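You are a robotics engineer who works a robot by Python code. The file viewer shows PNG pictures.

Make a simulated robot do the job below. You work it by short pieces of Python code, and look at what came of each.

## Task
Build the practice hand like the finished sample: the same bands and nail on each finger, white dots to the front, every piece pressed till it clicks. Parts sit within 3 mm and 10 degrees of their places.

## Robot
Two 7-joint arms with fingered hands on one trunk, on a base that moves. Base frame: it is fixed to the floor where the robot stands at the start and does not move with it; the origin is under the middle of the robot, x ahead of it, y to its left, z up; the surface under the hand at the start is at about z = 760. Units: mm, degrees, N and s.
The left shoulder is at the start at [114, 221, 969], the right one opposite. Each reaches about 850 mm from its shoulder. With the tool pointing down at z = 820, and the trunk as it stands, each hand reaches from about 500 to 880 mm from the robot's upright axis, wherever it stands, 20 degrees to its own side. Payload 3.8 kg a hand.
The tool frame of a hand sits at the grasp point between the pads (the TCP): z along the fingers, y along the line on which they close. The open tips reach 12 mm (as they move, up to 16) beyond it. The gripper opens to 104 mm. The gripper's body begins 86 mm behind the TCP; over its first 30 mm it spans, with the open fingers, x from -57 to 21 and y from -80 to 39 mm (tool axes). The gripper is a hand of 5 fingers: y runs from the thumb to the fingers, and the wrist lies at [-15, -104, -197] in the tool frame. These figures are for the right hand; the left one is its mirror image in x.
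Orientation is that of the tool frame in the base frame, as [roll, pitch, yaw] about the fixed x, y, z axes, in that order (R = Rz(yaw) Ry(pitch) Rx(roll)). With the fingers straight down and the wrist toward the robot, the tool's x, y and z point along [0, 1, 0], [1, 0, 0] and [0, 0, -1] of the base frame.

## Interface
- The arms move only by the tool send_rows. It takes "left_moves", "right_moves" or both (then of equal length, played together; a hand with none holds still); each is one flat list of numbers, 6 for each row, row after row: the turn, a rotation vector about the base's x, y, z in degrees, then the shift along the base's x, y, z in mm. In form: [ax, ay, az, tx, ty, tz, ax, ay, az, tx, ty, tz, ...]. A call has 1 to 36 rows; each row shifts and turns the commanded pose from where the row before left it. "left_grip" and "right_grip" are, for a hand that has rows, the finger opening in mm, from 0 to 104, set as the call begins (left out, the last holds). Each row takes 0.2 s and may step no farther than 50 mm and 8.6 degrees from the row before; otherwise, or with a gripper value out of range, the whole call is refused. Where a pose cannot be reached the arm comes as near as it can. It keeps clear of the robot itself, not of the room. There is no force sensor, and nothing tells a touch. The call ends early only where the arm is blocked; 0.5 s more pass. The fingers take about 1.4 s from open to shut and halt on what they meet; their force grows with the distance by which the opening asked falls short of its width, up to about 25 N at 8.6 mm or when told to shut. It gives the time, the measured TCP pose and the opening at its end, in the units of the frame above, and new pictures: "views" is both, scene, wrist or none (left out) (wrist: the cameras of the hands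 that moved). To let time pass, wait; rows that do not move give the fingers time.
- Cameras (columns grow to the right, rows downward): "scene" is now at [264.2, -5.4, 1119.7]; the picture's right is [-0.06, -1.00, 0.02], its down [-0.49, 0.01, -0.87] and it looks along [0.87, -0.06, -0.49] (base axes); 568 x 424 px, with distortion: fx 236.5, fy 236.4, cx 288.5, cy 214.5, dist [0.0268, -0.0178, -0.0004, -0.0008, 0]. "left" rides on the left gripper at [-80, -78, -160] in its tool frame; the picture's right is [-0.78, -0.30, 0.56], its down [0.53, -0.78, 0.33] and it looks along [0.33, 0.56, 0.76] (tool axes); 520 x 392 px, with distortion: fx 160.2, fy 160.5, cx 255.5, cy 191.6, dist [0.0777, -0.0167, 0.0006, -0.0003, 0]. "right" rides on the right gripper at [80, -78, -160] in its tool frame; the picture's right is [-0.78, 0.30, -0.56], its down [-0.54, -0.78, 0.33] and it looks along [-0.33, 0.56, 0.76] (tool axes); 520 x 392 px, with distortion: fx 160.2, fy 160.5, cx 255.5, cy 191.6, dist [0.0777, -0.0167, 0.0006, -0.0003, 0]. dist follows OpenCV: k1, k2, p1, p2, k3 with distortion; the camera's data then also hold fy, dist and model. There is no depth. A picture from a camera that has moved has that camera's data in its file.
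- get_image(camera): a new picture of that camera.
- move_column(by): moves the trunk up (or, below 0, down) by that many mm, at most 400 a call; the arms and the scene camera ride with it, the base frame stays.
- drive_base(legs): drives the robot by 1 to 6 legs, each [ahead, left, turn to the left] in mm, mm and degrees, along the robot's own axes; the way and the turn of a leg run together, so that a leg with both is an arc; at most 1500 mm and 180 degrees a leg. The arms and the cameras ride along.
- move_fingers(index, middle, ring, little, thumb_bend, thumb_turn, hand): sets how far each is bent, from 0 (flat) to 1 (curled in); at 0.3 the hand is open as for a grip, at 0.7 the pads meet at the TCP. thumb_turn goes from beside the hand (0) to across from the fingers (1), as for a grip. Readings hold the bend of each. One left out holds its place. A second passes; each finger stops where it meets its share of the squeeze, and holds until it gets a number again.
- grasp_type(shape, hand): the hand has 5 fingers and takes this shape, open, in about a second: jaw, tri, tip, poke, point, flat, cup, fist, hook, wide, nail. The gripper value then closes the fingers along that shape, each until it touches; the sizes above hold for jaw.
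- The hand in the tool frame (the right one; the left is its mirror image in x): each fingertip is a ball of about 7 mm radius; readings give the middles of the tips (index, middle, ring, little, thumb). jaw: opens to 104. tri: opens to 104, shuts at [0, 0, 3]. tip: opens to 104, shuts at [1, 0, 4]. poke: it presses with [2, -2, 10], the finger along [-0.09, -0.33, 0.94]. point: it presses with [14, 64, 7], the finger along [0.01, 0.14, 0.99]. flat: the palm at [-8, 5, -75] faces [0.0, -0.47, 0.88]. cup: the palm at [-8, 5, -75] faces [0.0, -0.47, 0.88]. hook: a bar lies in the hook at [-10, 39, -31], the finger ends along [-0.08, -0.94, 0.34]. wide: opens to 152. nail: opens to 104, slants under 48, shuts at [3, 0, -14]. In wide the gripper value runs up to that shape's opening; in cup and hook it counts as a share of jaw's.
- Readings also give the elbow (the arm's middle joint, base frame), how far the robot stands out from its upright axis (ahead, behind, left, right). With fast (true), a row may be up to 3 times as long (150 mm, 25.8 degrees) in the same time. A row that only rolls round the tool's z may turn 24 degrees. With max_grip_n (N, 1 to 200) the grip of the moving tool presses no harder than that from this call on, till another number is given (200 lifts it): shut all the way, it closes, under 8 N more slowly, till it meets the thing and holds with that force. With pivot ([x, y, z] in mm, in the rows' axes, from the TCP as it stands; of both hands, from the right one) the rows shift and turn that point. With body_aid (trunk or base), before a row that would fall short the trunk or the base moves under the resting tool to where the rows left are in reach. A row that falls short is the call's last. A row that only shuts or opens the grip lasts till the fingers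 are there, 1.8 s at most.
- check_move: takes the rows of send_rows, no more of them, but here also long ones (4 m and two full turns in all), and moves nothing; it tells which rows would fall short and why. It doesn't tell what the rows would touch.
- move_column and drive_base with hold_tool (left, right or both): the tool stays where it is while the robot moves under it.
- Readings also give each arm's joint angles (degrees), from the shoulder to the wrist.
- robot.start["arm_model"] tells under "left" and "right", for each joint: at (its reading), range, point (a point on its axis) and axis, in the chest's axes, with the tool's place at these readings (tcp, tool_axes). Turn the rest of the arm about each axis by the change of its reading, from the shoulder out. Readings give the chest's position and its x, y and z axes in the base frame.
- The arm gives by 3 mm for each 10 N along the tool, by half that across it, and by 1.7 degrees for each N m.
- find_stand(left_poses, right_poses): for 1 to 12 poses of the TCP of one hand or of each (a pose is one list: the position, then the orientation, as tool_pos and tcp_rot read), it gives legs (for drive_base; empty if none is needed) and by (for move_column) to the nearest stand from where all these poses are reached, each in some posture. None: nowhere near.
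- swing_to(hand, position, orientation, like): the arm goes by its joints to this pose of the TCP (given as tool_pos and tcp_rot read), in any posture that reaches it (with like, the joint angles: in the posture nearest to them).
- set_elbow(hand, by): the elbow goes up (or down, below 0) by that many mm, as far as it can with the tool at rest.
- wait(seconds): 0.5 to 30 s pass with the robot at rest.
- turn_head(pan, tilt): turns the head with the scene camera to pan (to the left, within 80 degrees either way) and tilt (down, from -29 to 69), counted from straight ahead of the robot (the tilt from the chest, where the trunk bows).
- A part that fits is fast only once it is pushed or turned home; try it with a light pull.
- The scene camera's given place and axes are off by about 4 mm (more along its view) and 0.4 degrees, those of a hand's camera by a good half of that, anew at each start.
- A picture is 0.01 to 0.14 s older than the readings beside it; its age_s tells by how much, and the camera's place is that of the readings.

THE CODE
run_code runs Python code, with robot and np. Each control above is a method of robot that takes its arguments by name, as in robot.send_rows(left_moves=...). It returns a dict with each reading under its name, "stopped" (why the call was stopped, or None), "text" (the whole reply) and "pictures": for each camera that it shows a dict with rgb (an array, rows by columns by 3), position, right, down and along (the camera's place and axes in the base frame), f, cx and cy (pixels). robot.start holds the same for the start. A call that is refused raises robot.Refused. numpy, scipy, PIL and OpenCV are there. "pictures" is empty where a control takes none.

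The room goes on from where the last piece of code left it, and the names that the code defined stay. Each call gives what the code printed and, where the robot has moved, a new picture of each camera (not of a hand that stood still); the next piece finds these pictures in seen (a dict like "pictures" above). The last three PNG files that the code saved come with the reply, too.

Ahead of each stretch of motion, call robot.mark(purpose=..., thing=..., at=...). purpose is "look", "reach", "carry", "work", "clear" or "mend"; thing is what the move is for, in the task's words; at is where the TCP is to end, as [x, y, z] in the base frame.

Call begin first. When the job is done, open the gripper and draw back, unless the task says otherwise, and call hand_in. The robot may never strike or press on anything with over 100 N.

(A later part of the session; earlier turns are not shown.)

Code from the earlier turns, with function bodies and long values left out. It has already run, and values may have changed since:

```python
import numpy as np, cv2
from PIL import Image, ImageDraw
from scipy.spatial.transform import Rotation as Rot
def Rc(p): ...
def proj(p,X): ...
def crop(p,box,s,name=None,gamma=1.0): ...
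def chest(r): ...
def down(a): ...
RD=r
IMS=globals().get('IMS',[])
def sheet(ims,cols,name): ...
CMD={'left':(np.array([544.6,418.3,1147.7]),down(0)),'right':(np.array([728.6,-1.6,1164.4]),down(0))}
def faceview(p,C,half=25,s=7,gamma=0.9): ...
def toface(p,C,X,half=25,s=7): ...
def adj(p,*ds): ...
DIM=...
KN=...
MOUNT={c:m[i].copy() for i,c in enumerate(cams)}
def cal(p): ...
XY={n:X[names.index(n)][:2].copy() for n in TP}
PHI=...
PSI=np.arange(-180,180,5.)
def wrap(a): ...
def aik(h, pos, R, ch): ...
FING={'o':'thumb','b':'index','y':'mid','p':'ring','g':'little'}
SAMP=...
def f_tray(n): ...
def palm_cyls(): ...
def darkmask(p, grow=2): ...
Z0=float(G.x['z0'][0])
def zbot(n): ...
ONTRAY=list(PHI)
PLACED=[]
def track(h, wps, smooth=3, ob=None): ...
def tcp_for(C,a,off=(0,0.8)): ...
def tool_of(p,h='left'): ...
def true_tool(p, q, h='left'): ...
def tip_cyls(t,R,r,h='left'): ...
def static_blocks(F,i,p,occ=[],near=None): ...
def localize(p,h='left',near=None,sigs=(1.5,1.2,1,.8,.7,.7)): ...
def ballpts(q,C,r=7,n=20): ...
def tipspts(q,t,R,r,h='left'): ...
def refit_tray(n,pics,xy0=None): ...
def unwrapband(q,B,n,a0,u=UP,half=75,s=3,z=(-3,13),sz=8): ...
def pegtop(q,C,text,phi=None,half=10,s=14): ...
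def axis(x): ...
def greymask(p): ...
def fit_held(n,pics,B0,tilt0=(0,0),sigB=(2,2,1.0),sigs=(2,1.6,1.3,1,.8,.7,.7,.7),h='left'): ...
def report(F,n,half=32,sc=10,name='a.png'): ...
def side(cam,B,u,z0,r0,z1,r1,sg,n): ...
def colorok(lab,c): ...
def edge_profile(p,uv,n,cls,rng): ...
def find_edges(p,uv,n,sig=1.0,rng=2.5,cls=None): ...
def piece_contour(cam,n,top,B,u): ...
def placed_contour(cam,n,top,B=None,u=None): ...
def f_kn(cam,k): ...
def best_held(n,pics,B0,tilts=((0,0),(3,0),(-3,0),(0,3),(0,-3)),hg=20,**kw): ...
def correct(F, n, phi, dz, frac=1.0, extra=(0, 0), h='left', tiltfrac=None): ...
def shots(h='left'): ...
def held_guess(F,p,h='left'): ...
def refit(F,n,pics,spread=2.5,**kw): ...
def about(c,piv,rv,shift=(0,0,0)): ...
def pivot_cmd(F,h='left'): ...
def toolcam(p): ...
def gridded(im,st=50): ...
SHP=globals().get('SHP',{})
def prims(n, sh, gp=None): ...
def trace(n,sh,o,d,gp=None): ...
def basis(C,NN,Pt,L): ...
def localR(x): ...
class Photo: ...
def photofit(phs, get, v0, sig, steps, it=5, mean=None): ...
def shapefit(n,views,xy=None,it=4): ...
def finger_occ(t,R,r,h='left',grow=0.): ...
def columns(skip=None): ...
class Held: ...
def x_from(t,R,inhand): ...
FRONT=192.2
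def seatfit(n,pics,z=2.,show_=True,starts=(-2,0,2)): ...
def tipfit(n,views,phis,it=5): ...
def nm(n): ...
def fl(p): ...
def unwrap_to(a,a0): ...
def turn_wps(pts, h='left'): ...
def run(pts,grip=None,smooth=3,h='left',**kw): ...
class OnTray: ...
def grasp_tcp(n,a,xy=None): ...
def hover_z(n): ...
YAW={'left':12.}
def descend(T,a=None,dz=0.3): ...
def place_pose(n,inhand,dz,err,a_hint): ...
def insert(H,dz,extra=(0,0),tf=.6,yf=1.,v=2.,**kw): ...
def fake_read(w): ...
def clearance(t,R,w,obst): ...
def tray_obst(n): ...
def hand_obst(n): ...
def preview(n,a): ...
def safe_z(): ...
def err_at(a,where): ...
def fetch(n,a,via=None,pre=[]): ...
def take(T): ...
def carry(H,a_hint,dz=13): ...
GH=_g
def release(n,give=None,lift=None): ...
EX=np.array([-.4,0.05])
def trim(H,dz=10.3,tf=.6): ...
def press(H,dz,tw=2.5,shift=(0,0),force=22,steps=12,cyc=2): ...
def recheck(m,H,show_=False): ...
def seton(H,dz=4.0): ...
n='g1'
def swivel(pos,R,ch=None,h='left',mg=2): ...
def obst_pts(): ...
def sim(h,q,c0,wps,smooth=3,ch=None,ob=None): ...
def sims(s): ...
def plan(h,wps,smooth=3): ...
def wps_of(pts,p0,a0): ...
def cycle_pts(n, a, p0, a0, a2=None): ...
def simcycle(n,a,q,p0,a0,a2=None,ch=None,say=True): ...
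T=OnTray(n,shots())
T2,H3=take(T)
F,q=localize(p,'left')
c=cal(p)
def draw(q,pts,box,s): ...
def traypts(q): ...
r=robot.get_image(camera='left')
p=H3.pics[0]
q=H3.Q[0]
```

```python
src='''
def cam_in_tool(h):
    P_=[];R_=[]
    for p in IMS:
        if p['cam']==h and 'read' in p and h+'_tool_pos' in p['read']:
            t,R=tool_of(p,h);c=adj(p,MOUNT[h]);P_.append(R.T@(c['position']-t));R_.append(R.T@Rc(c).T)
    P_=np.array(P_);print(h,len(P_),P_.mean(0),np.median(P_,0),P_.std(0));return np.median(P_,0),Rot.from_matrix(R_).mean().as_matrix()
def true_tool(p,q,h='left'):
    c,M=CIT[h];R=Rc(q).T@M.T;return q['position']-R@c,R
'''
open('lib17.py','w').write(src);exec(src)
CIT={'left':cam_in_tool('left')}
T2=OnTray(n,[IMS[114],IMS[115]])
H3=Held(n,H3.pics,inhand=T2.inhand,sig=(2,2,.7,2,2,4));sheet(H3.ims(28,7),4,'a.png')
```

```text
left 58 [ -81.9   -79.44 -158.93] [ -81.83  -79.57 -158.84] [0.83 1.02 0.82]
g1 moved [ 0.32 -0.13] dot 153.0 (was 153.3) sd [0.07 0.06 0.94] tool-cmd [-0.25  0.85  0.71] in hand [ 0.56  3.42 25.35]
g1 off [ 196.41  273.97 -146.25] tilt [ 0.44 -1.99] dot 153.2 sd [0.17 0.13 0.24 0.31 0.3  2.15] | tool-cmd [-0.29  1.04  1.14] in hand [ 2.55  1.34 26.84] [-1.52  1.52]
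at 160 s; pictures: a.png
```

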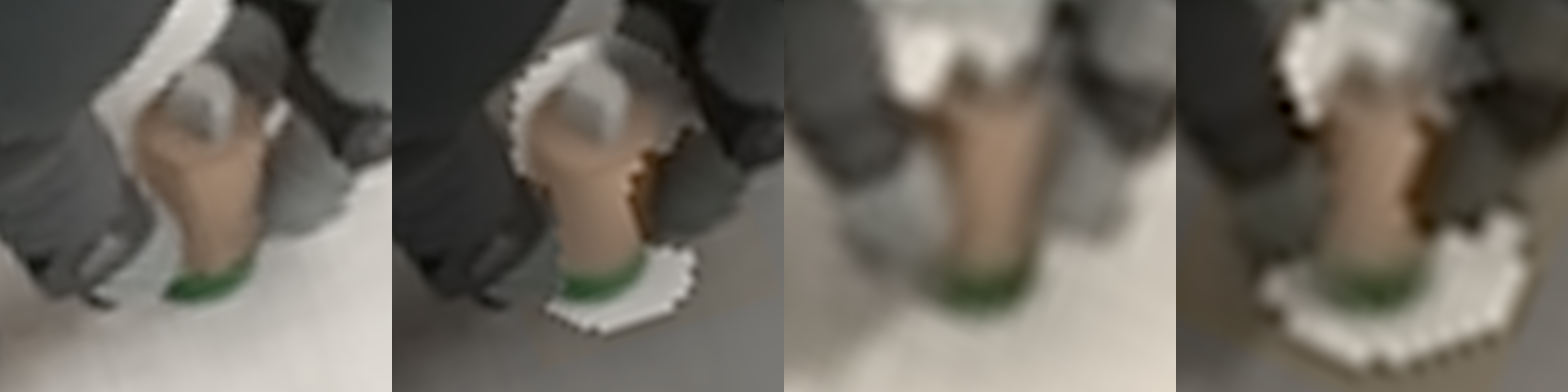

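```python
H3.inhand=(np.array([1.4,1.8,26.2]),H3.inhand[1])
H=carry(H3,0);sheet(H.ims(28,7),4,'a.png')
```

```text
21 rows: every row is in reach | model: arm clearance 140, ik err 0.2, lowest elbow 918, margin 2, max step 11, q end [ -30.  129.   77.  115.   83. -108.  105.] elbow [ 572.  480. 1096.]
left t 164.4 pos [572.6 152.7 945. ] yaw -0.0 err [-0.58 -2.9  -0.68] rot [ 0.   -0.1  -0.18] open 9.2 stopped None
   q [-20.1, 131.5, 64.2, 114.4, 87.7, -101.4, 105.9] elbow [552.9, 483.7, 1126.9] chest [108.6, 364.9, 989.9]
   tips [[-8.8, 9.3, 4.4], [8.8, 11.3, 4.4], [25.4, -4.9, -65.1], [36.6, -5.5, -71.4], [0.9, -13.9, 3.4]] [0.68, 0.67, 1.0, 1.0, 0.65, 1.0]
g1 off [ 2.31 -1.64 13.1 ] tilt [ 0.41 -1.84] dot 190.9 sd [0.18 0.17 0.16 0.35 0.29 1.19] | tool-cmd [-0.19 -1.89 -0.29] in hand [ 1.83  1.18 25.21] [-1.78  0.45]
at 164 s; pictures: scene, left, a.png
```

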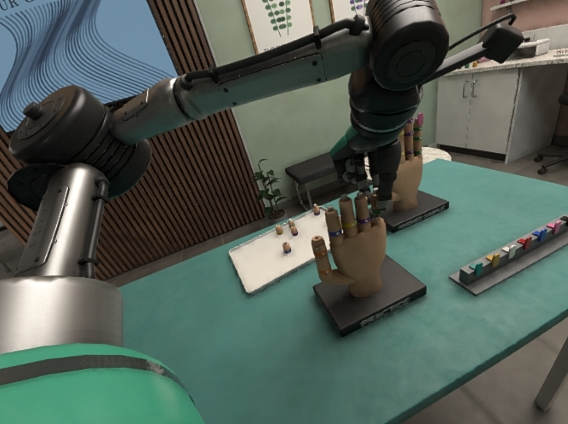

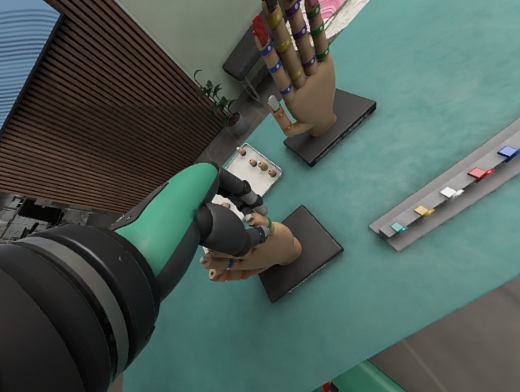

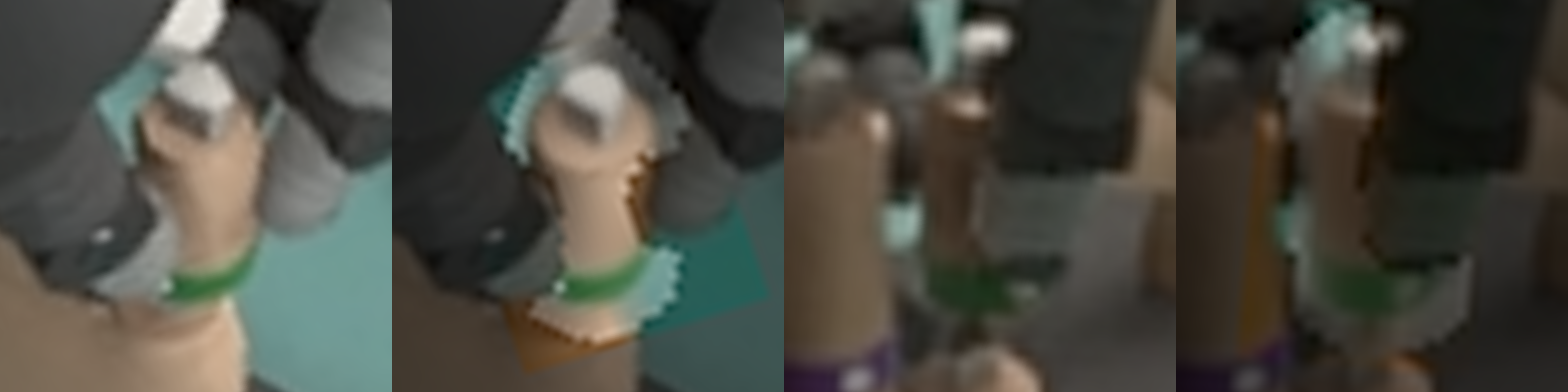

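```python
H=trim(H);sheet(H.ims(28,7),4,'a.png')
```

```text
g1 off [-1.05  0.79 10.94] tilt [ 1.41 -1.14] dot 191.7 sd [0.13 0.13 0.21 0.24 0.25 1.16] | tool-cmd [-0.69 -1.48  0.47] in hand [ 1.97  1.19 25.33] [-1.78  1.31]
at 166 s; pictures: scene, left, a.png
```

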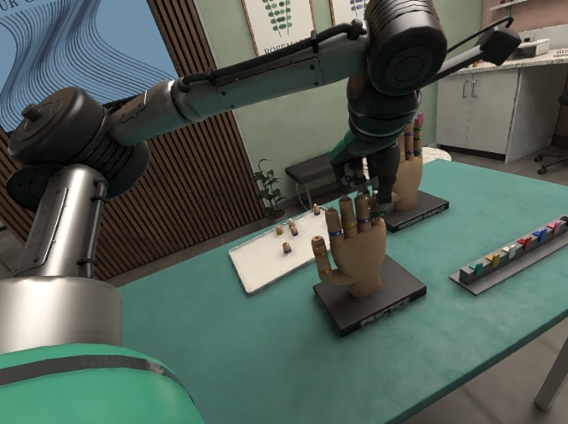

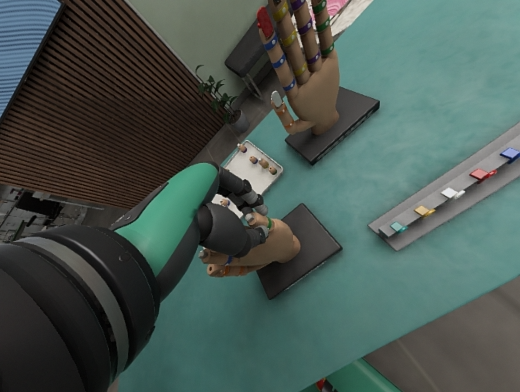

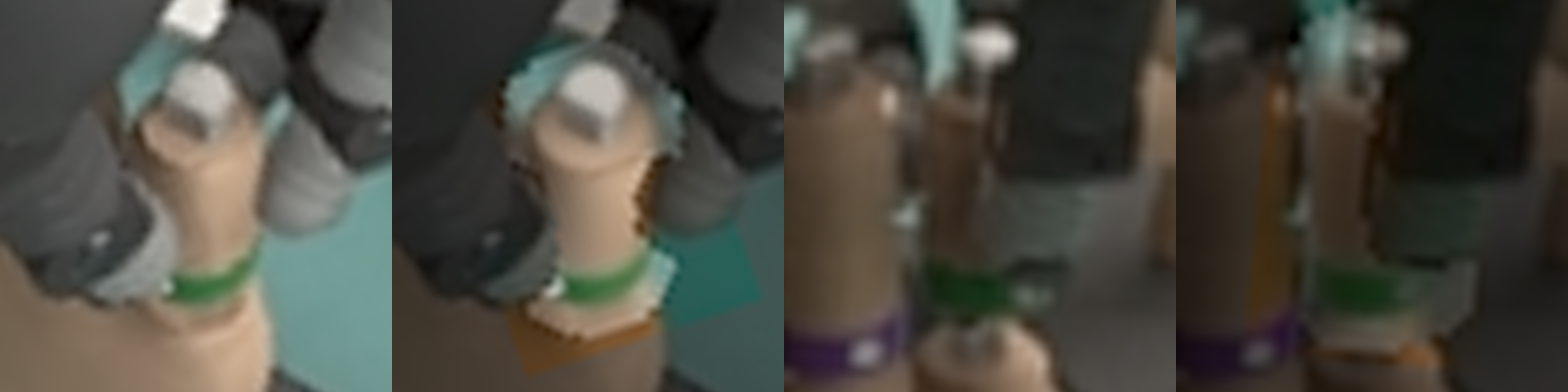

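```python
H5=seton(H);sheet(H5.ims(28,7),4,'a.png')
```

```text
5 rows: every row is in reach | model: arm clearance 142, ik err 0.0, lowest elbow 1125, margin 13, max step 1, q end [ -20.  130.   63.  117.   86. -101.  110.] elbow [ 556.  490. 1125.]
left t 167.0 pos [570.4 154.7 939.4] yaw 1.8 err [-0.34 -2.55  3.43] rot [-0.11  0.03  0.01] open 10.9 stopped None
   q [-19.9, 130.7, 63.5, 116.8, 86.6, -100.9, 110.0] elbow [555.2, 489.8, 1124.5] chest [108.3, 365.2, 990.0]
   tips [[-9.7, 8.7, 3.8], [8.8, 12.2, 2.9], [25.4, -4.9, -65.1], [36.6, -5.5, -71.4], [-0.3, -14.3, 1.4]] [0.68, 0.67, 1.0, 1.0, 0.64, 1.0]
g1 off [0.46 1.01 6.6 ] tilt [ 0.26 -3.1 ] dot 194.4 sd [0.17 0.13 0.17 0.29 0.25 1.5 ] | tool-cmd [-0.07 -1.31  2.6 ] in hand [ 3.01  1.39 24.83] [-4.96  0.97]
at 167 s; pictures: scene, left, a.png
```

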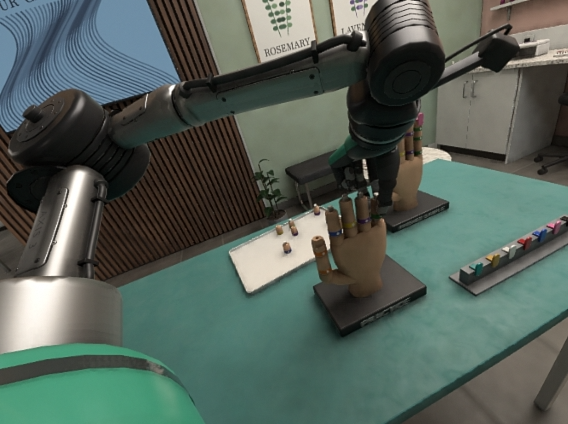

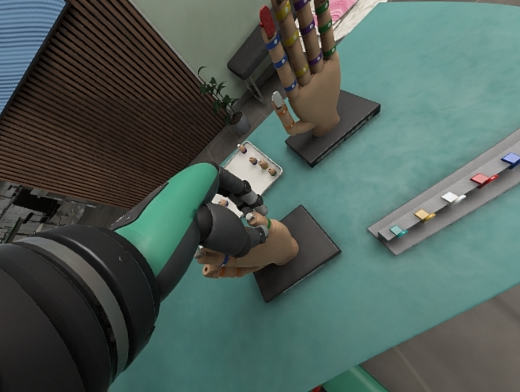

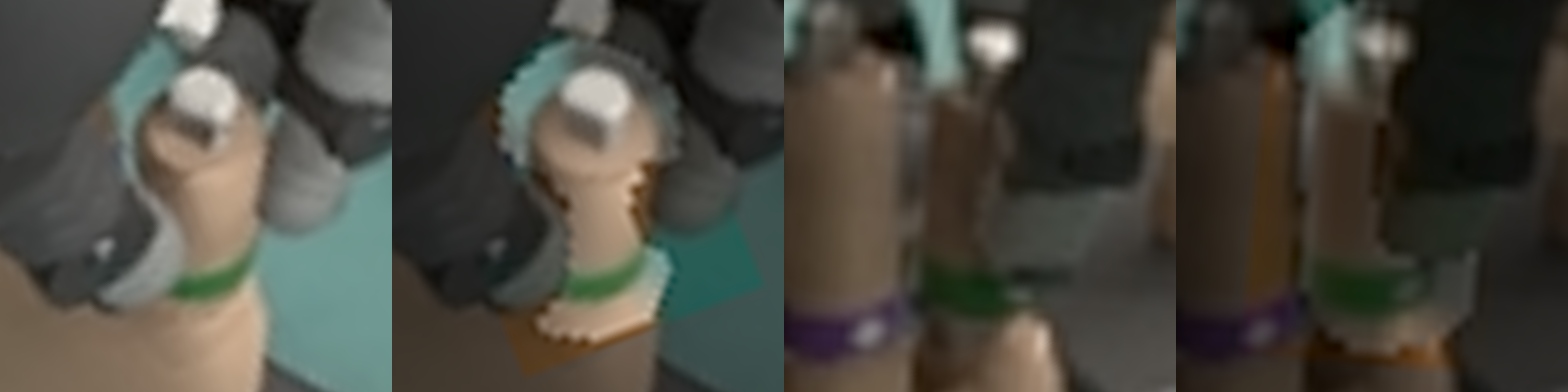

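```python
k=KN['little'] if 'little' in KN else KN[FING['g']]
C=np.array(k[:3])+[0,0,12]
def mark_(q,C,half,sc,X,g=.65):
    im=faceview(q,C,half,sc,g);d=ImageDraw.Draw(im)
    for x,y in toface(q,C,X,half,sc): d.ellipse((x-1,y-1,x+1,y+1),fill=(255,0,0))
    return im
def ring(c,r,n=24): t=np.linspace(0,2*np.pi,n,endpoint=False);return np.array(c,float)+np.c_[r*np.cos(t),r*np.sin(t),0*t]
X=np.vstack([ring(k[:3],k[3]),ring(np.array(k[:3])+[0,0,7.3],SHP[n][0]),ring(np.array(k[:3])+[0,0,7.3+32],SHP[n][2])])
sheet([mark_(H5.Q[1],C+[0,0,8],32,12,X),mark_(H5.Q[0],C+[0,0,8],32,12,X)],2,'a.png')
Hx=Held(n,H5.pics,x0=np.r_[k[:2]+EX,k[2]+7.3,0,0,FRONT],sig=(1.5,1.5,2,3,3,4),starts=[np.zeros(6),np.r_[0,-1,0,0,2,0],np.r_[1,1,0,0,-3,0]],it=10)
```

```text
[572.39 158.31 913.67   0.21  -3.32 194.36] 888
     [572.41 158.28 913.61   0.22  -3.16 194.67] 893
     [572.46 158.26 913.59   0.17  -3.08 194.1 ] 889
g1 off [0.51 1.11 6.59] tilt [ 0.21 -3.32] dot 194.4 sd [0.17 0.13 0.18 0.29 0.24 1.44] | tool-cmd [-0.07 -1.31  2.6 ] in hand [ 3.12  1.45 24.84] [-5.17  0.91]
at 167 s; pictures: a.png
```

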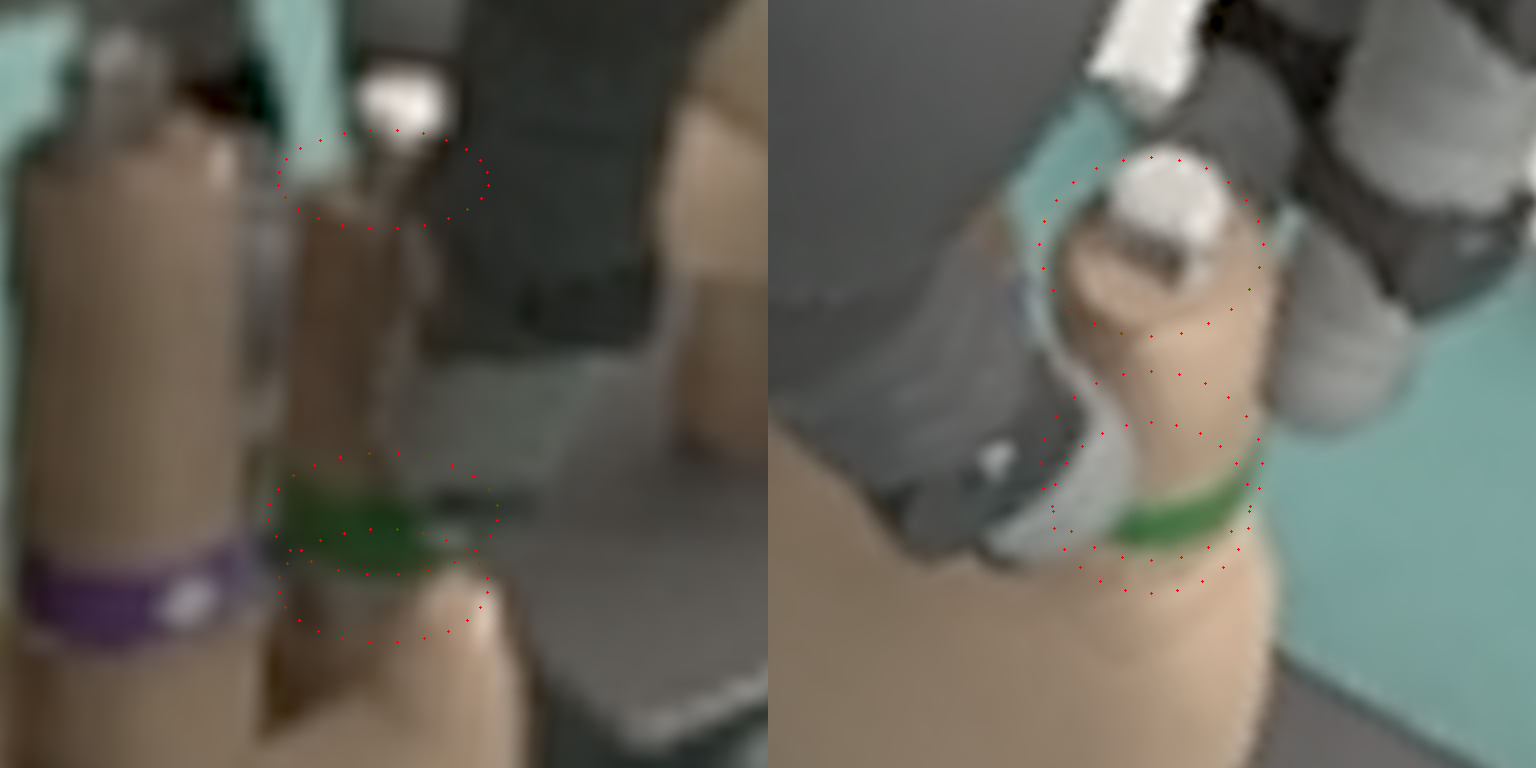

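```python
H7=press(H5,14,shift=(-.2,.6));sheet(H7.ims(28,7),4,'a.png')
```

```text
left t 169.7 pos [569.3 156.7 933.3] yaw 1.6 err [-1.24 -1.15 11.33] rot [-0.39 -0.48 -0.27] open 8.0 stopped None
   q [-19.7, 130.6, 62.4, 118.0, 85.8, -100.0, 110.8] elbow [555.2, 489.8, 1124.5] chest [106.1, 365.7, 989.2]
   tips [[-8.6, 7.5, 4.4], [8.3, 13.4, 3.6], [25.4, -4.1, -66.7], [36.6, -5.5, -71.4], [0.4, -12.2, 1.6]] [0.69, 0.65, 1.0, 1.0, 0.65, 1.0]
     [572.23 158.24 908.59   1.36  -0.52 193.93] 790
     [571.83 158.18 908.69   2.75   0.12 194.17] 755
     [570.7  157.06 911.39   2.35  -0.11 194.23] 752
g1 off [-1.18 -0.14  4.31] tilt [ 2.35 -0.11] dot 194.2 sd [0.19 0.14 0.19 0.32 0.24 1.06] | tool-cmd [-1.02 -1.67 10.33] in hand [ 1.61  0.66 20.89] [-2.24  3.81]
at 170 s; pictures: scene, left, a.png
```

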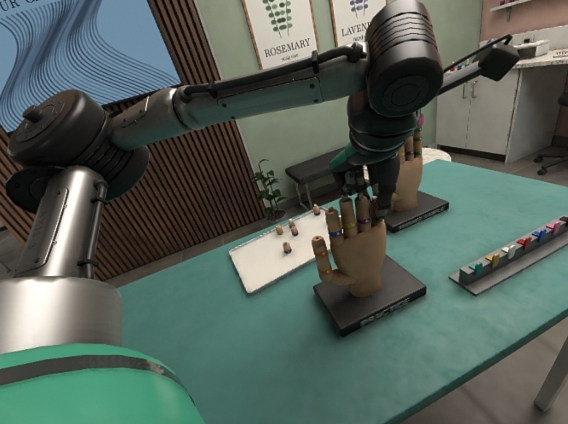

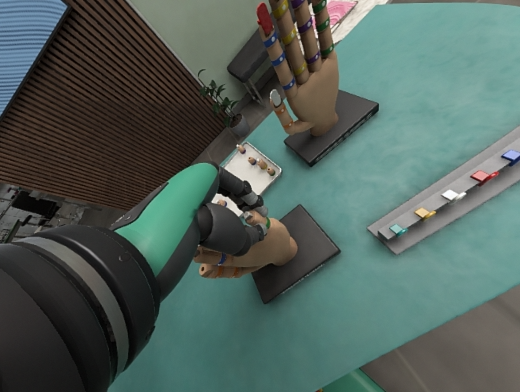

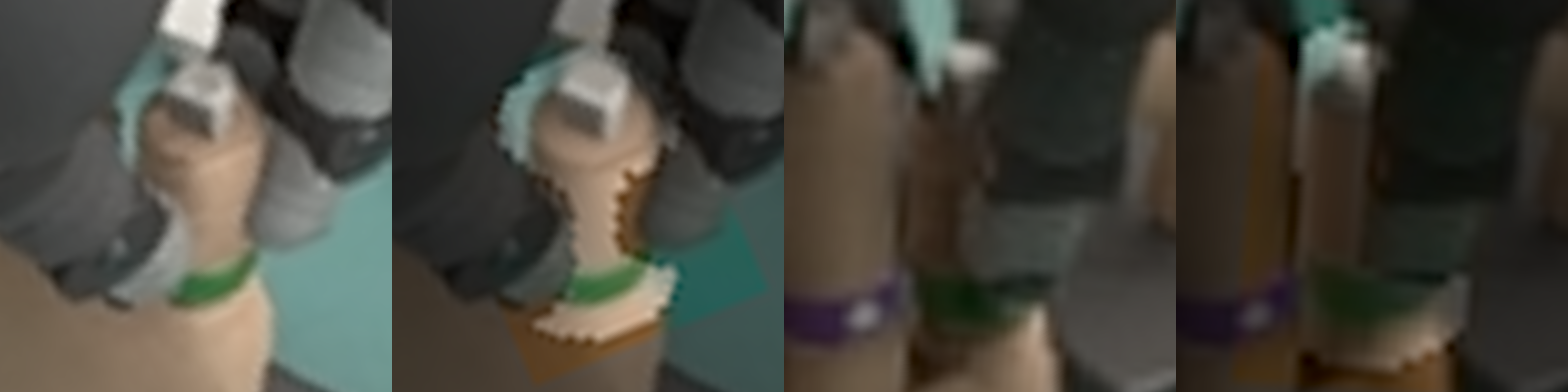

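```python
X=np.vstack([ring(np.array(k[:3])+[0,0,.7],SHP[n][0]),ring(np.array(k[:3])+[0,0,.7+32+7.5],3.5,12)])
sheet([mark_(H5.Q[1],C+[0,0,8],32,12,X),mark_(H7.Q[1],C+[0,0,8],32,12,X),mark_(H5.Q[0],C+[0,0,8],32,12,X),mark_(H7.Q[0],C+[0,0,8],32,12,X)],2,'a.png')
```

```text
at 170 s; pictures: a.png
```

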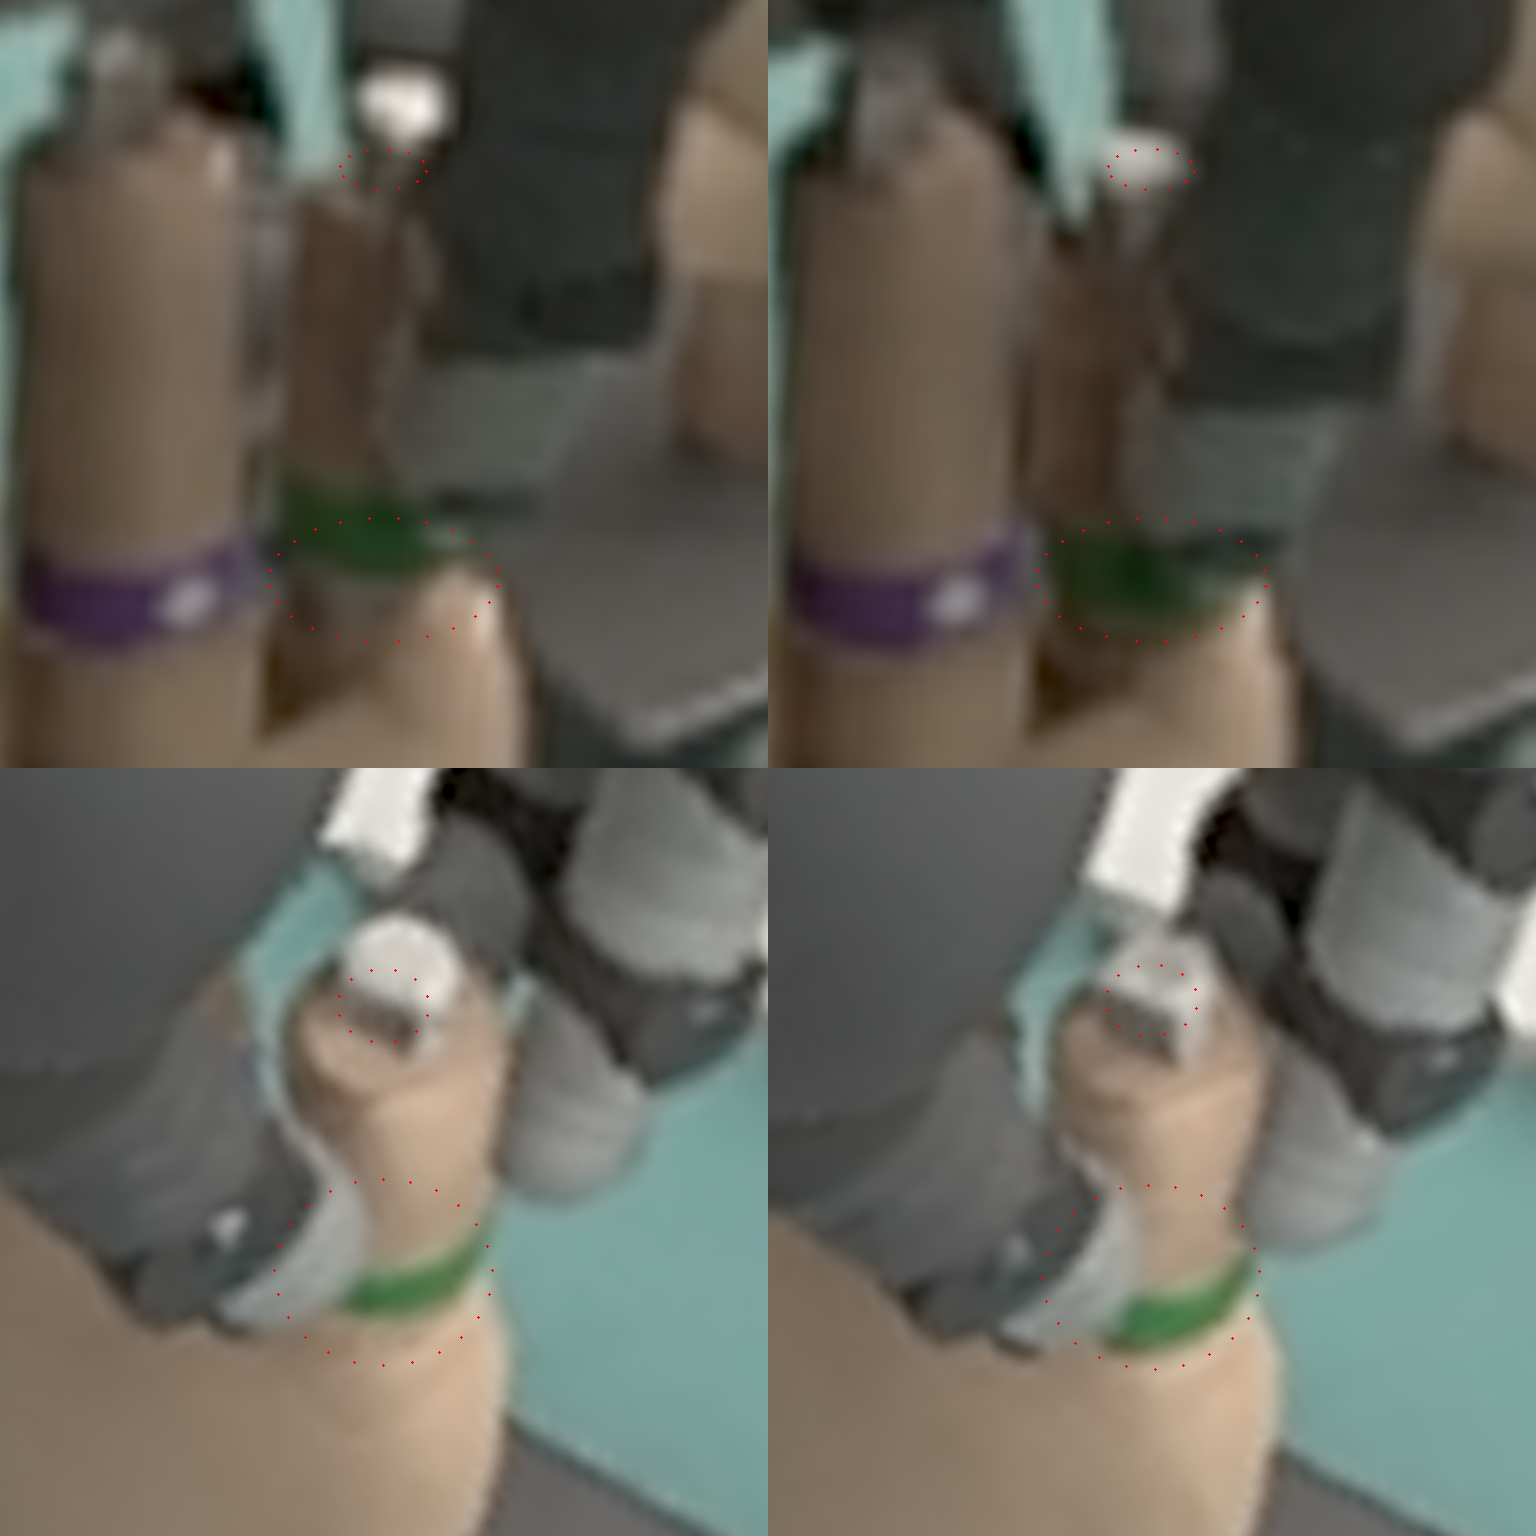

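```python
H8=press(H7,2.5,steps=6,cyc=1)
sheet([mark_(H7.Q[1],C+[0,0,8],32,12,X),mark_(H8.Q[1],C+[0,0,8],32,12,X),mark_(H7.Q[0],C+[0,0,8],32,12,X),mark_(H8.Q[0],C+[0,0,8],32,12,X)],2,'a.png')
```

```text
left t 171.2 pos [568.9 156.1 931.5] yaw 1.3 err [-1.64 -1.75 12.03] rot [-0.41 -0.08 -0.48] open 8.1 stopped None
   q [-19.5, 130.6, 62.1, 117.9, 86.1, -99.7, 110.6] elbow [555.3, 490.4, 1125.9] chest [106.1, 365.5, 989.1]
   tips [[-8.6, 7.5, 4.4], [8.3, 13.4, 3.6], [25.4, -4.1, -66.7], [36.6, -5.5, -71.4], [0.4, -12.2, 1.6]] [0.69, 0.65, 1.0, 1.0, 0.65, 1.0]
     [571.61 158.2  908.35   2.1   -0.11 192.83] 750
     [571.32 158.1  908.56   3.05   0.36 192.65] 737
     [569.86 156.52 912.26   2.53   0.27 192.16] 763
g1 off [-0.56  0.91  1.47] tilt [3.05 0.36] dot 192.7 sd [0.16 0.12 0.16 0.31 0.25 1.58] | tool-cmd [-0.96 -1.29 11.97] in hand [ 2.33  1.31 22.84] [-1.78  4.22]
at 171 s; pictures: scene, a.png
```

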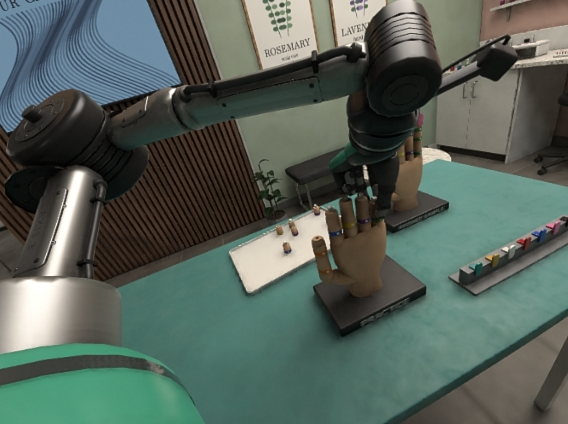

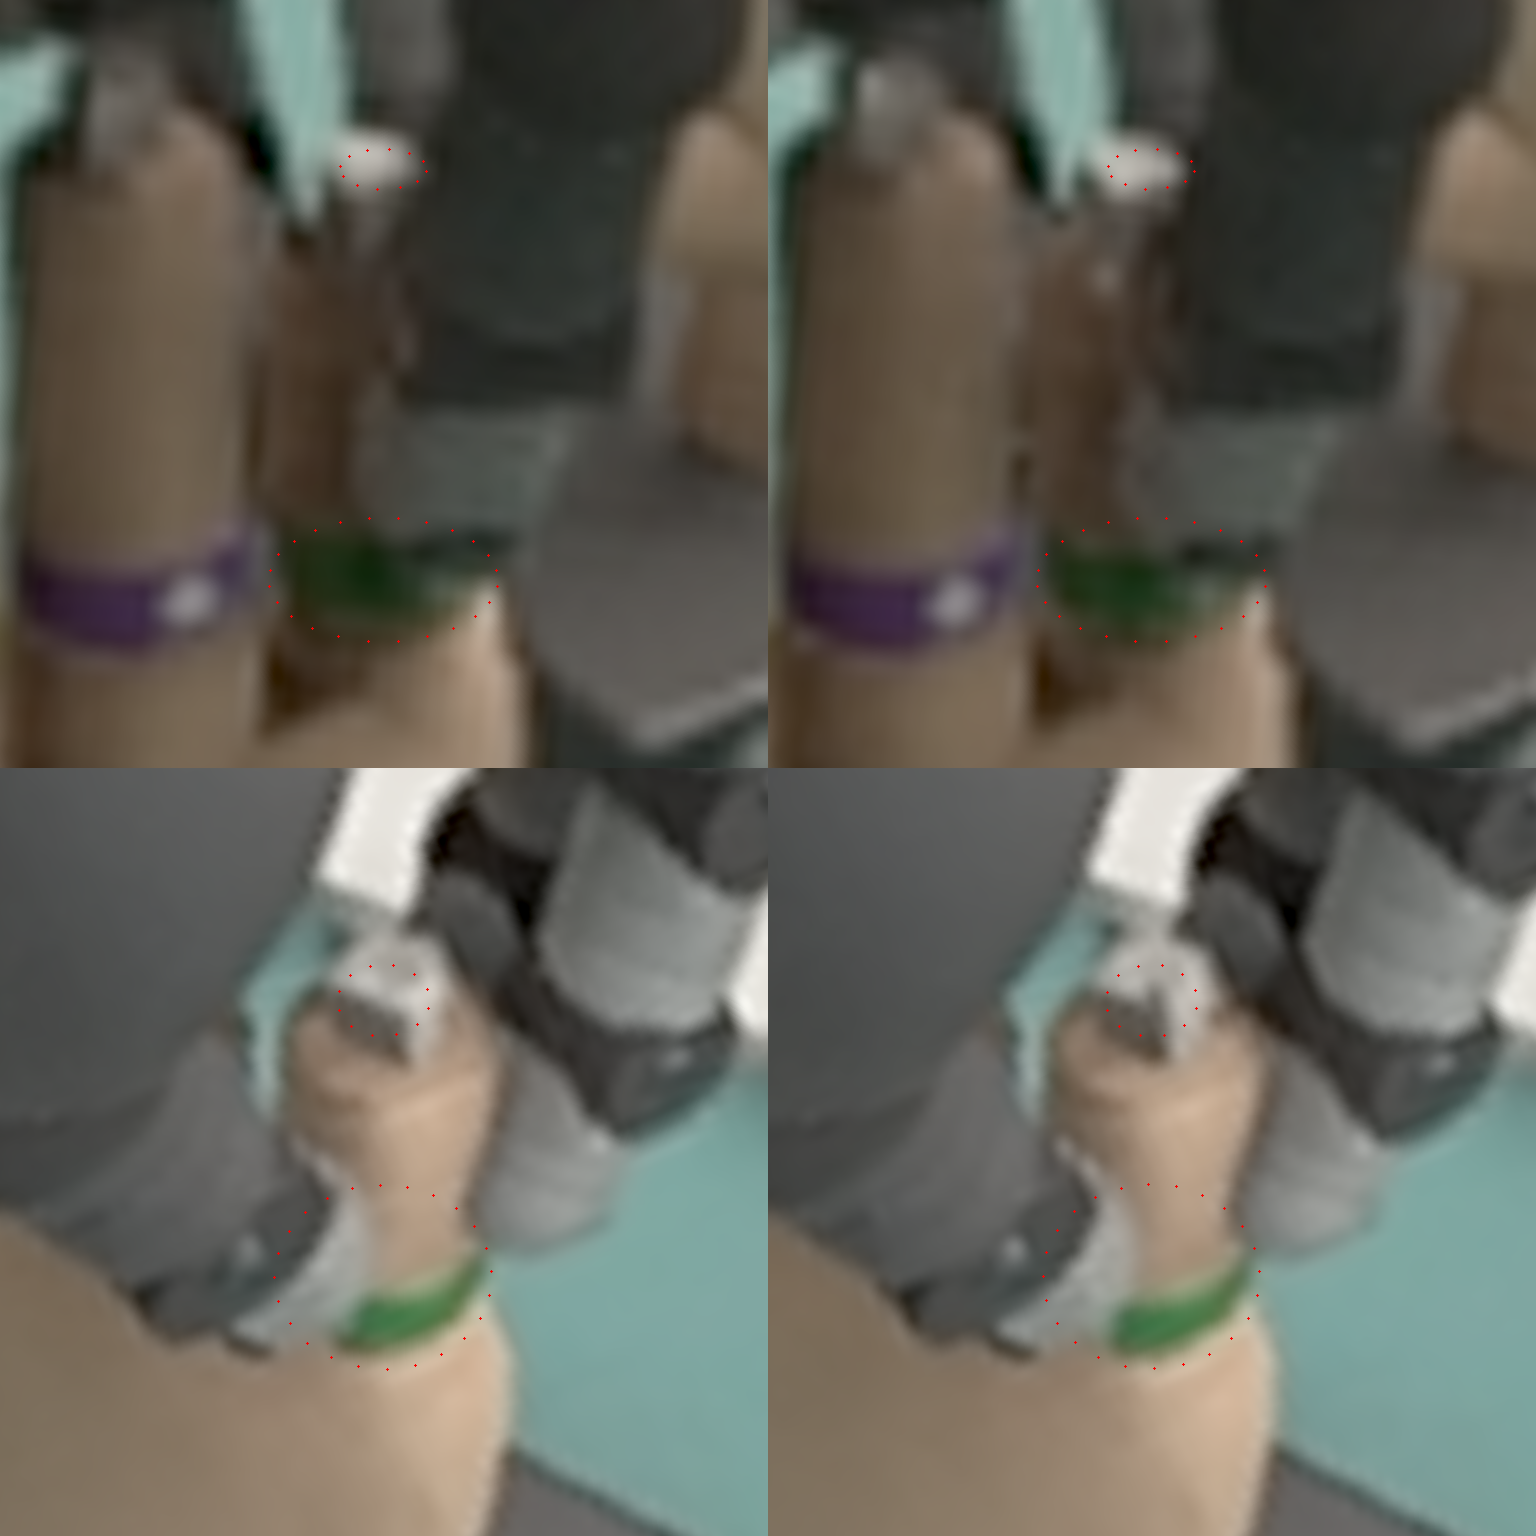

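```python
Hs=release('g1',11.5)
sheet(Hs.ims(28,7),4,'a.png')
for m in ['p1','y1','b1']: recheck(m,Hs)
```

```text
8 rows: every row is in reach | model: arm clearance 138, ik err 0.2, lowest elbow 1127, margin 9, max step 3, q end [ -15.  134.   66.  108.   93. -106.  102.] elbow [ 540.  486. 1150.]
     [572.32 158.28 908.11   1.29   1.01 192.98] 791
     [572.   157.98 908.79   1.91   1.54 193.9 ] 822
g1 off [0.44 1.09 1.03] tilt [1.29 1.01] dot 193.0 sd [0.13 0.11 0.11 0.31 0.26 0.96] | tool-cmd [-1.26 -0.    0.63] in hand [ 0.61  3.28 95.46] [0.81 1.18]
   recheck p1 off [-0.11  0.15  1.35] tilt [-2.32  1.04] dot 190.5 top [-1.81  0.91  1.31] sd [0.15 0.12 0.17 0.42 0.25 1.07]
   recheck y1 off [ 1.21 -0.21 -0.62] tilt [ 0.23 -0.28] dot 197.7 top [ 1.39 -0.43 -0.62] sd [0.26 0.16 0.27 0.62 0.27 1.71]
   recheck b1 off [-0.74 -0.15  0.83] tilt [1.45 0.24] dot 189.7 top [0.27 0.02 0.81] sd [0.23 0.08 0.2  0.51 0.22 1.15]
at 175 s; pictures: scene, left, a.png
```

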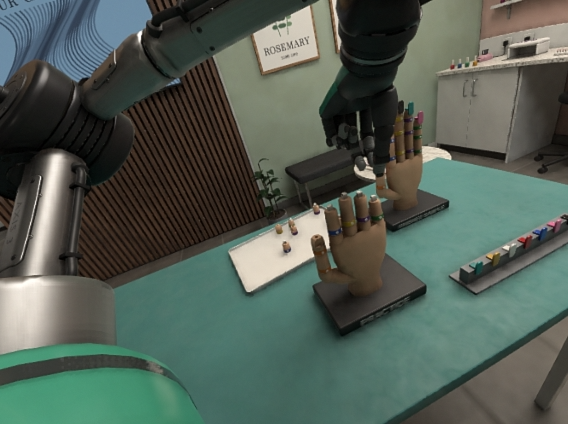

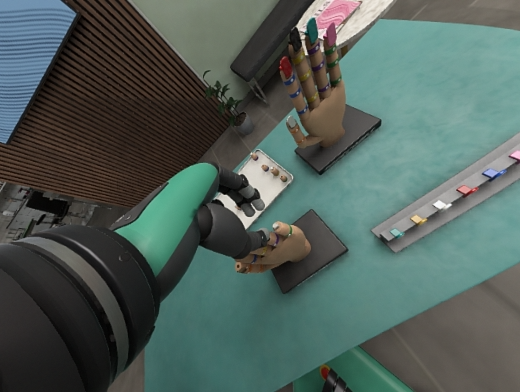

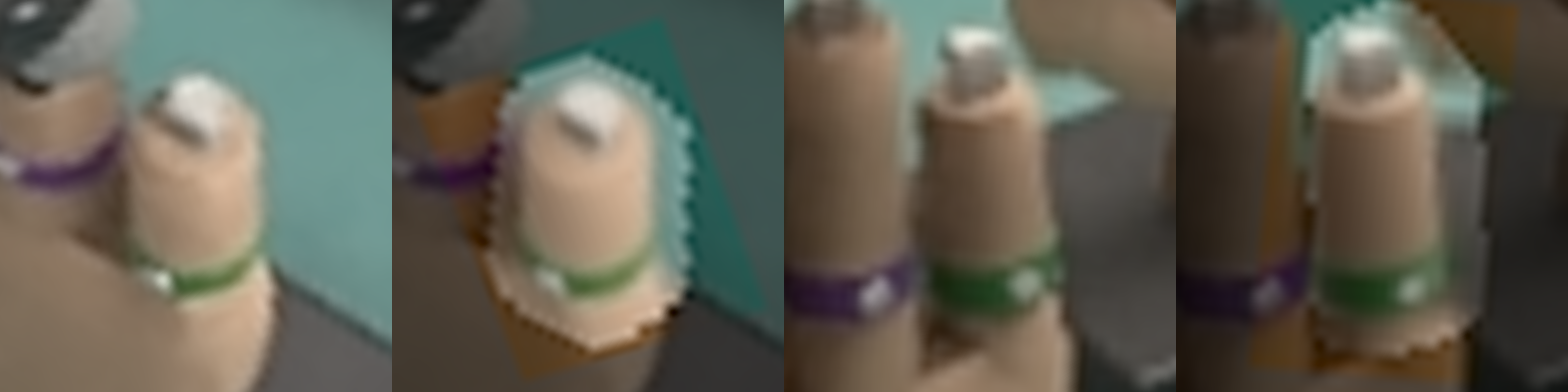

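```python
def simall(seq,q=None,p=None,a=None,ch=None):
    q=RD['left_joint angles'] if q is None else q;p=CMD['left'][0] if p is None else p;a=YAW['left'] if a is None else a
    P0=list(PLACED);O0=list(ONTRAY)
    try:
        for it in seq:
            n_,a_=it[:2];preview(n_,a_);q,p,a,_,_=simcycle(n_,a_,q,p,a,it[2] if len(it)>2 else None,ch);PLACED.append(n_);ONTRAY.remove(n_)
    finally:
        PLACED[:]=P0;ONTRAY[:]=O0
simall([('b2',15),('b3',-26),('y2',-72),('p2',-75),('g2',-80),('y3',39,-148),('p3',-65),('g3',-160)])
```

```text
b2 pick yaw 15 clear (np.float64(24.2), 'p3') | place yaw 22 clear shut (np.float64(6.1), 'y1') open (np.float64(10.8), 'y1')
  b2 a 15->22 fetch: arm clearance 72, ik err 0.2, lowest elbow 985, margin 7, max step 6, q end [-21.  93.  42. 116.  55. -91.  94.] elbow [555. 627. 985.] 
      carry: arm clearance 72, ik err 0.2, lowest elbow 985, margin 2, max step 8, q end [   1.  134.   53.  114.  105. -113.  118.] elbow [ 513.  528. 1173.]
b3 pick yaw -26 clear (np.float64(19.5), 'y2') | place yaw -148 clear shut (np.float64(14.5), 'mid top') open (np.float64(15.7), 'mid top')
  b3 a -26->-148 fetch: arm clearance 106, ik err 0.1, lowest elbow 1046, margin 2, max step 11, q end [-31. 117.  40.  87.  77. -50.  54.] elbow [ 582.  532. 1046.] 
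      carry: arm clearance 131, ik err 0.2, lowest elbow 1043, margin 16, max step 10, q end [-17. 116.  68.  90. 147. -99. -60.] elbow [ 564.  553. 1086.]
y2 pick yaw -72 clear (np.float64(20.7), 'g3') | place yaw 0 clear shut (np.float64(7.6), 'b2') open (np.float64(12.3), 'b2')
  y2 a -72->0 fetch: arm clearance 162, ik err 0.1, lowest elbow 1032, margin 16, max step 6, q end [-36. 114.  47.  81. 116. -44. -18.] elbow [ 585.  538. 1032.] 
      carry: arm clearance 108, ik err 0.3, lowest elbow 1032, margin 12, max step 16, q end [   9.  135.   48.  112.  104. -100.   95.] elbow [ 494.  544. 1186.]
p2 pick yaw -75 clear (np.float64(33.7), 'g2') | place yaw -149 clear shut (np.float64(6.7), 'y2') open (np.float64(9.4), 'y2')
  p2 a -75->-149 fetch: arm clearance 145, ik err 0.3, lowest elbow 1007, margin 12, max step 19, q end [-53. 125.  56.  41. 140. -57. -52.] elbow [ 595.  474. 1007.] 
      carry: arm clearance 141, ik err 0.2, lowest elbow 1007, margin 13, max step 8, q end [-22. 125.  69.  80. 148. -98. -63.] elbow [ 564.  507. 1105.]
g2 pick yaw -80 clear (np.float64(-9.5), 'y3') | place yaw 2 clear shut (np.float64(6.0), 'p1') open (np.float64(10.5), 'p1')
  g2 a -80->2 fetch: arm clearance 177, ik err 0.3, lowest elbow 1006, margin 16, max step 5, q end [-40. 106.  51.  63. 131. -59. -54.] elbow [ 579.  573. 1006.] 
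      carry: arm clearance 126, ik err 0.3, lowest elbow 1006, margin 8, max step 19, q end [  -7.  139.   60.  102.   99. -104.   97.] elbow [ 516.  488. 1176.]
y3 pick yaw 39 clear (np.float64(0.8), 'p3') | place yaw -148 clear shut (np.float64(9.5), 'b3') open (np.float64(11.4), 'ring top')
  y3 a 39->-148 fetch: arm clearance 104, ik err 0.1, lowest elbow 1048, margin 8, max step 5, q end [-26. 115.  34.  86.  71. -85. 106.] elbow [ 578.  547. 1048.] 
      carry: arm clearance 139, ik err 0.2, lowest elbow 990, margin 11, max step 8, q end [-11. 124.  58.  83. 153. -98. -65.] elbow [ 551.  532. 1120.]
p3 pick yaw -65 clear (99, None) | place yaw -0 clear shut (np.float64(6.8), 'y2') open (np.float64(11.4), 'y2')
  p3 a -65->-0 fetch: arm clearance 195, ik err 0.1, lowest elbow 987, margin 11, max step 6, q end [-12.  94.  31.  87. 105. -53. -19.] elbow [554. 628. 987.] 
      carry: arm clearance 136, ik err 0.2, lowest elbow 987, margin 8, max step 15, q end [   4.  139.   52.  105.  104. -101.   93.] elbow [ 496.  518. 1191.]
g3 pick yaw -160 clear (99, None) | place yaw 3 clear shut (np.float64(6.1), 'p2') open (np.float64(10.4), 'p2')
  g3 a -160->3 fetch: arm clearance 60, ik err 10.3, lowest elbow 986, margin 2, max step 24, q end [ -64.  145.   72.   24.  138. -104. -117.] elbow [577. 368. 986.] 
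      carry: arm clearance 60, ik err 9.1, lowest elbow 986, margin 2, max step 15, q end [ -16.  137.   73.   99.   93. -113.   97.] elbow [ 534.  474. 1155.]
at 175 s; pictures: none, as the robot has not moved
```

```python
import itertools,functools
REM=['b2','b3','y2','y3','p2','p3','g2','g3']
AS=np.arange(-180,180,5)
P0=list(PLACED);O0=list(ONTRAY)
def occ_arr(t,R,w): 
    o=np.array(finger_occ(t,R,fake_read(w)));return np.c_[o[:,0],o[:,1],(o[:,2]+o[:,3])/2,o[:,4]]
def clr(o,obst):
    if not obst: return 99.
    B=np.array([b for _,b in obst]);dz=np.maximum(0,np.maximum(o[:,None,2]-B[None,:,3],B[None,:,2]-o[:,None,2]));dh=np.maximum(0,np.hypot(o[:,None,0]-B[None,:,0],o[:,None,1]-B[None,:,1])-B[None,:,4])
    return float((np.hypot(dz,dh)-o[:,None,3]).min())
ch=chest(RD)
def reach(pos,a,ch=ch):
    s=aik('left',pos,down(a),ch)
    if s is None: return -9
    m=s['mg'].max((0,1));ok=(s['E'][:,2]>930)&(PSI>0)
    return m[ok].max() if ok.any() else -9
PRE={}
for m in REM:
    k=KN[FING[m[0]]]
    for a in AS:
        a2=a+wrap(FRONT-PHI[m]);g=grasp_tcp(m,a);pp=tcp_for([k[0],k[1],zbot(m)+GH[m]+2],a2,(.5,1))
        camx=g+down(a)@np.array([-80,-78,-160]);cs=np.linalg.norm(SAMP-camx,axis=1).min()
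        PRE[m,a]=(occ_arr(g,down(a),31),occ_arr(pp,down(a2),2*DIM[m][0]-7),min(reach(g,a),reach(g+[0,0,60],a),reach(pp,a2),reach(pp+[0,0,50],a2)),cs,wrap(a2))
@functools.lru_cache(None)
def bestopt(m,done):
    PLACED[:]=P0+list(done);ONTRAY[:]=[x for x in O0 if x not in done]
    to,ho=tray_obst(m),hand_obst(m);out=[]
    for a in AS:
        o1,o2,rc,cs,a2=PRE[m,a]
        if rc<6 or cs<62: continue
        c1,c2=clr(o1,to),clr(o2,ho);out.append((min(c1,c2,8)+.01*min(c1,20)+.02*min(c2,15),int(a),round(a2),round(c1,1),round(c2,1),round(rc),round(cs)))
    PLACED[:]=P0;ONTRAY[:]=O0
    return sorted(out,reverse=True)
res=[]
for perm in itertools.permutations(REM):
    if any(perm.index(f+'2')>perm.index(f+'3') for f in 'bypg'): continue
    o=[bestopt(m,tuple(sorted(perm[:i]))) for i,m in enumerate(perm)]
    if any(not x for x in o): continue
    sc=[x[0][0] for x in o];res.append((min(sc)+.2*np.mean(sc),perm,[x[0] for x in o]))
res.sort(key=lambda r:-r[0])
for r in res[:6]:
    print(round(r[0],2),[(m,)+o[1:] for m,o in zip(r[1],r[2])])
```

```text
at 175 s; pictures: none, as the robot has not moved
```

```python
print(SAMP.shape,SAMP.min(0),SAMP.max(0))
for m in REM:
    print(m,' '.join('%d:%d/%d'%(a,PRE[m,a][2],PRE[m,a][3]) for a in AS[::3] ))
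```

```text
(42, 3) [767.   -38.26 807.  ] [ 788.     64.64 1032.  ]
b2 -180:7/346 -165:12/360 -150:19/369 -135:27/373 -120:30/371 -105:26/364 -90:21/352 -75:17/335 -60:14/313 -45:13/288 -30:14/260 -15:16/231 0:13/201 15:7/175 30:1/155 45:-1/146 60:-5/151 75:-7/167 90:-9/191 105:-8/220 120:-8/250 135:-5/278 150:-1/305 165:4/328
b3 -180:-9/251 -165:-9/254 -150:-10/253 -135:-11/247 -120:-11/238 -105:-10/224 -90:-7/207 -75:-2/186 -60:3/162 -45:11/136 -30:18/108 -15:24/78 0:30/49 15:28/29 30:23/37 45:18/64 60:14/93 75:8/122 90:-9/150 105:-9/175 120:-9/197 135:-9/216 150:-9/232 165:-9/243
y2 -180:-9/211 -165:-9/216 -150:-9/218 -135:-9/217 -120:18/211 -105:18/202 -90:20/190 -75:14/174 -60:8/156 -45:3/135 -30:-2/111 -15:-5/86 0:-7/59 15:-8/33 30:-9/14 45:-10/27 60:-10/53 75:-7/83 90:-9/108 105:-9/132 120:-9/153 135:-9/172 150:-9/188 165:-9/201
y3 -180:-9/388 -165:-9/395 -150:-9/397 -135:-9/394 -120:-6/385 -105:-9/370 -90:-9/351 -75:-11/328 -60:-13/301 -45:-14/273 -30:-12/243 -15:-8/215 0:-1/191 15:5/175 30:13/170 45:20/178 60:19/197 75:14/223 90:8/252 105:2/281 120:-9/309 135:-9/335 150:-9/357 165:-9/375
p2 -180:-9/309 -165:-11/308 -150:-10/301 -135:-9/290 -120:-9/274 -105:-9/255 -90:-9/231 -75:20/205 -60:26/176 -45:30/146 -30:34/118 -15:30/95 0:25/83 15:22/88 30:21/108 45:21/135 60:-9/164 75:-9/194 90:-9/221 105:-9/246 120:-9/267 135:-9/284 150:-9/297 165:-9/306
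p3 -180:-9/338 -165:-9/346 -150:-9/349 -135:12/347 -120:25/340 -105:24/327 -90:20/310 -75:14/289 -60:8/264 -45:2/236 -30:-1/207 -15:-5/178 0:-6/151 15:-6/131 30:-10/122 45:-13/128 60:-15/146 75:-13/172 90:-9/201 105:-2/230 120:-9/259 135:-9/284 150:-9/306 165:-9/324
g2 -180:-9/359 -165:-9/364 -150:-9/364 -135:-9/359 -120:-9/348 -105:19/332 -90:14/312 -75:8/288 -60:2/261 -45:0/232 -30:-1/202 -15:-1/175 0:-4/152 15:-7/139 30:-9/140 45:-10/153 60:-8/176 75:-3/204 90:2/234 105:-9/263 120:-9/290 135:-9/314 150:-9/334 165:-9/349
g3 -180:-9/181 -165:-9/191 -150:5/198 -135:0/202 -120:-2/202 -105:-3/198 -90:-3/191 -75:-7/181 -60:-10/168 -45:-13/153 -30:-13/134 -15:-10/114 0:-4/92 15:3/69 30:10/47 45:15/18 60:10/14 75:6/43 90:0/69 105:-9/92 120:-9/114 135:-9/134 150:-9/153 165:-9/169
at 175 s; pictures: none, as the robot has not moved
```

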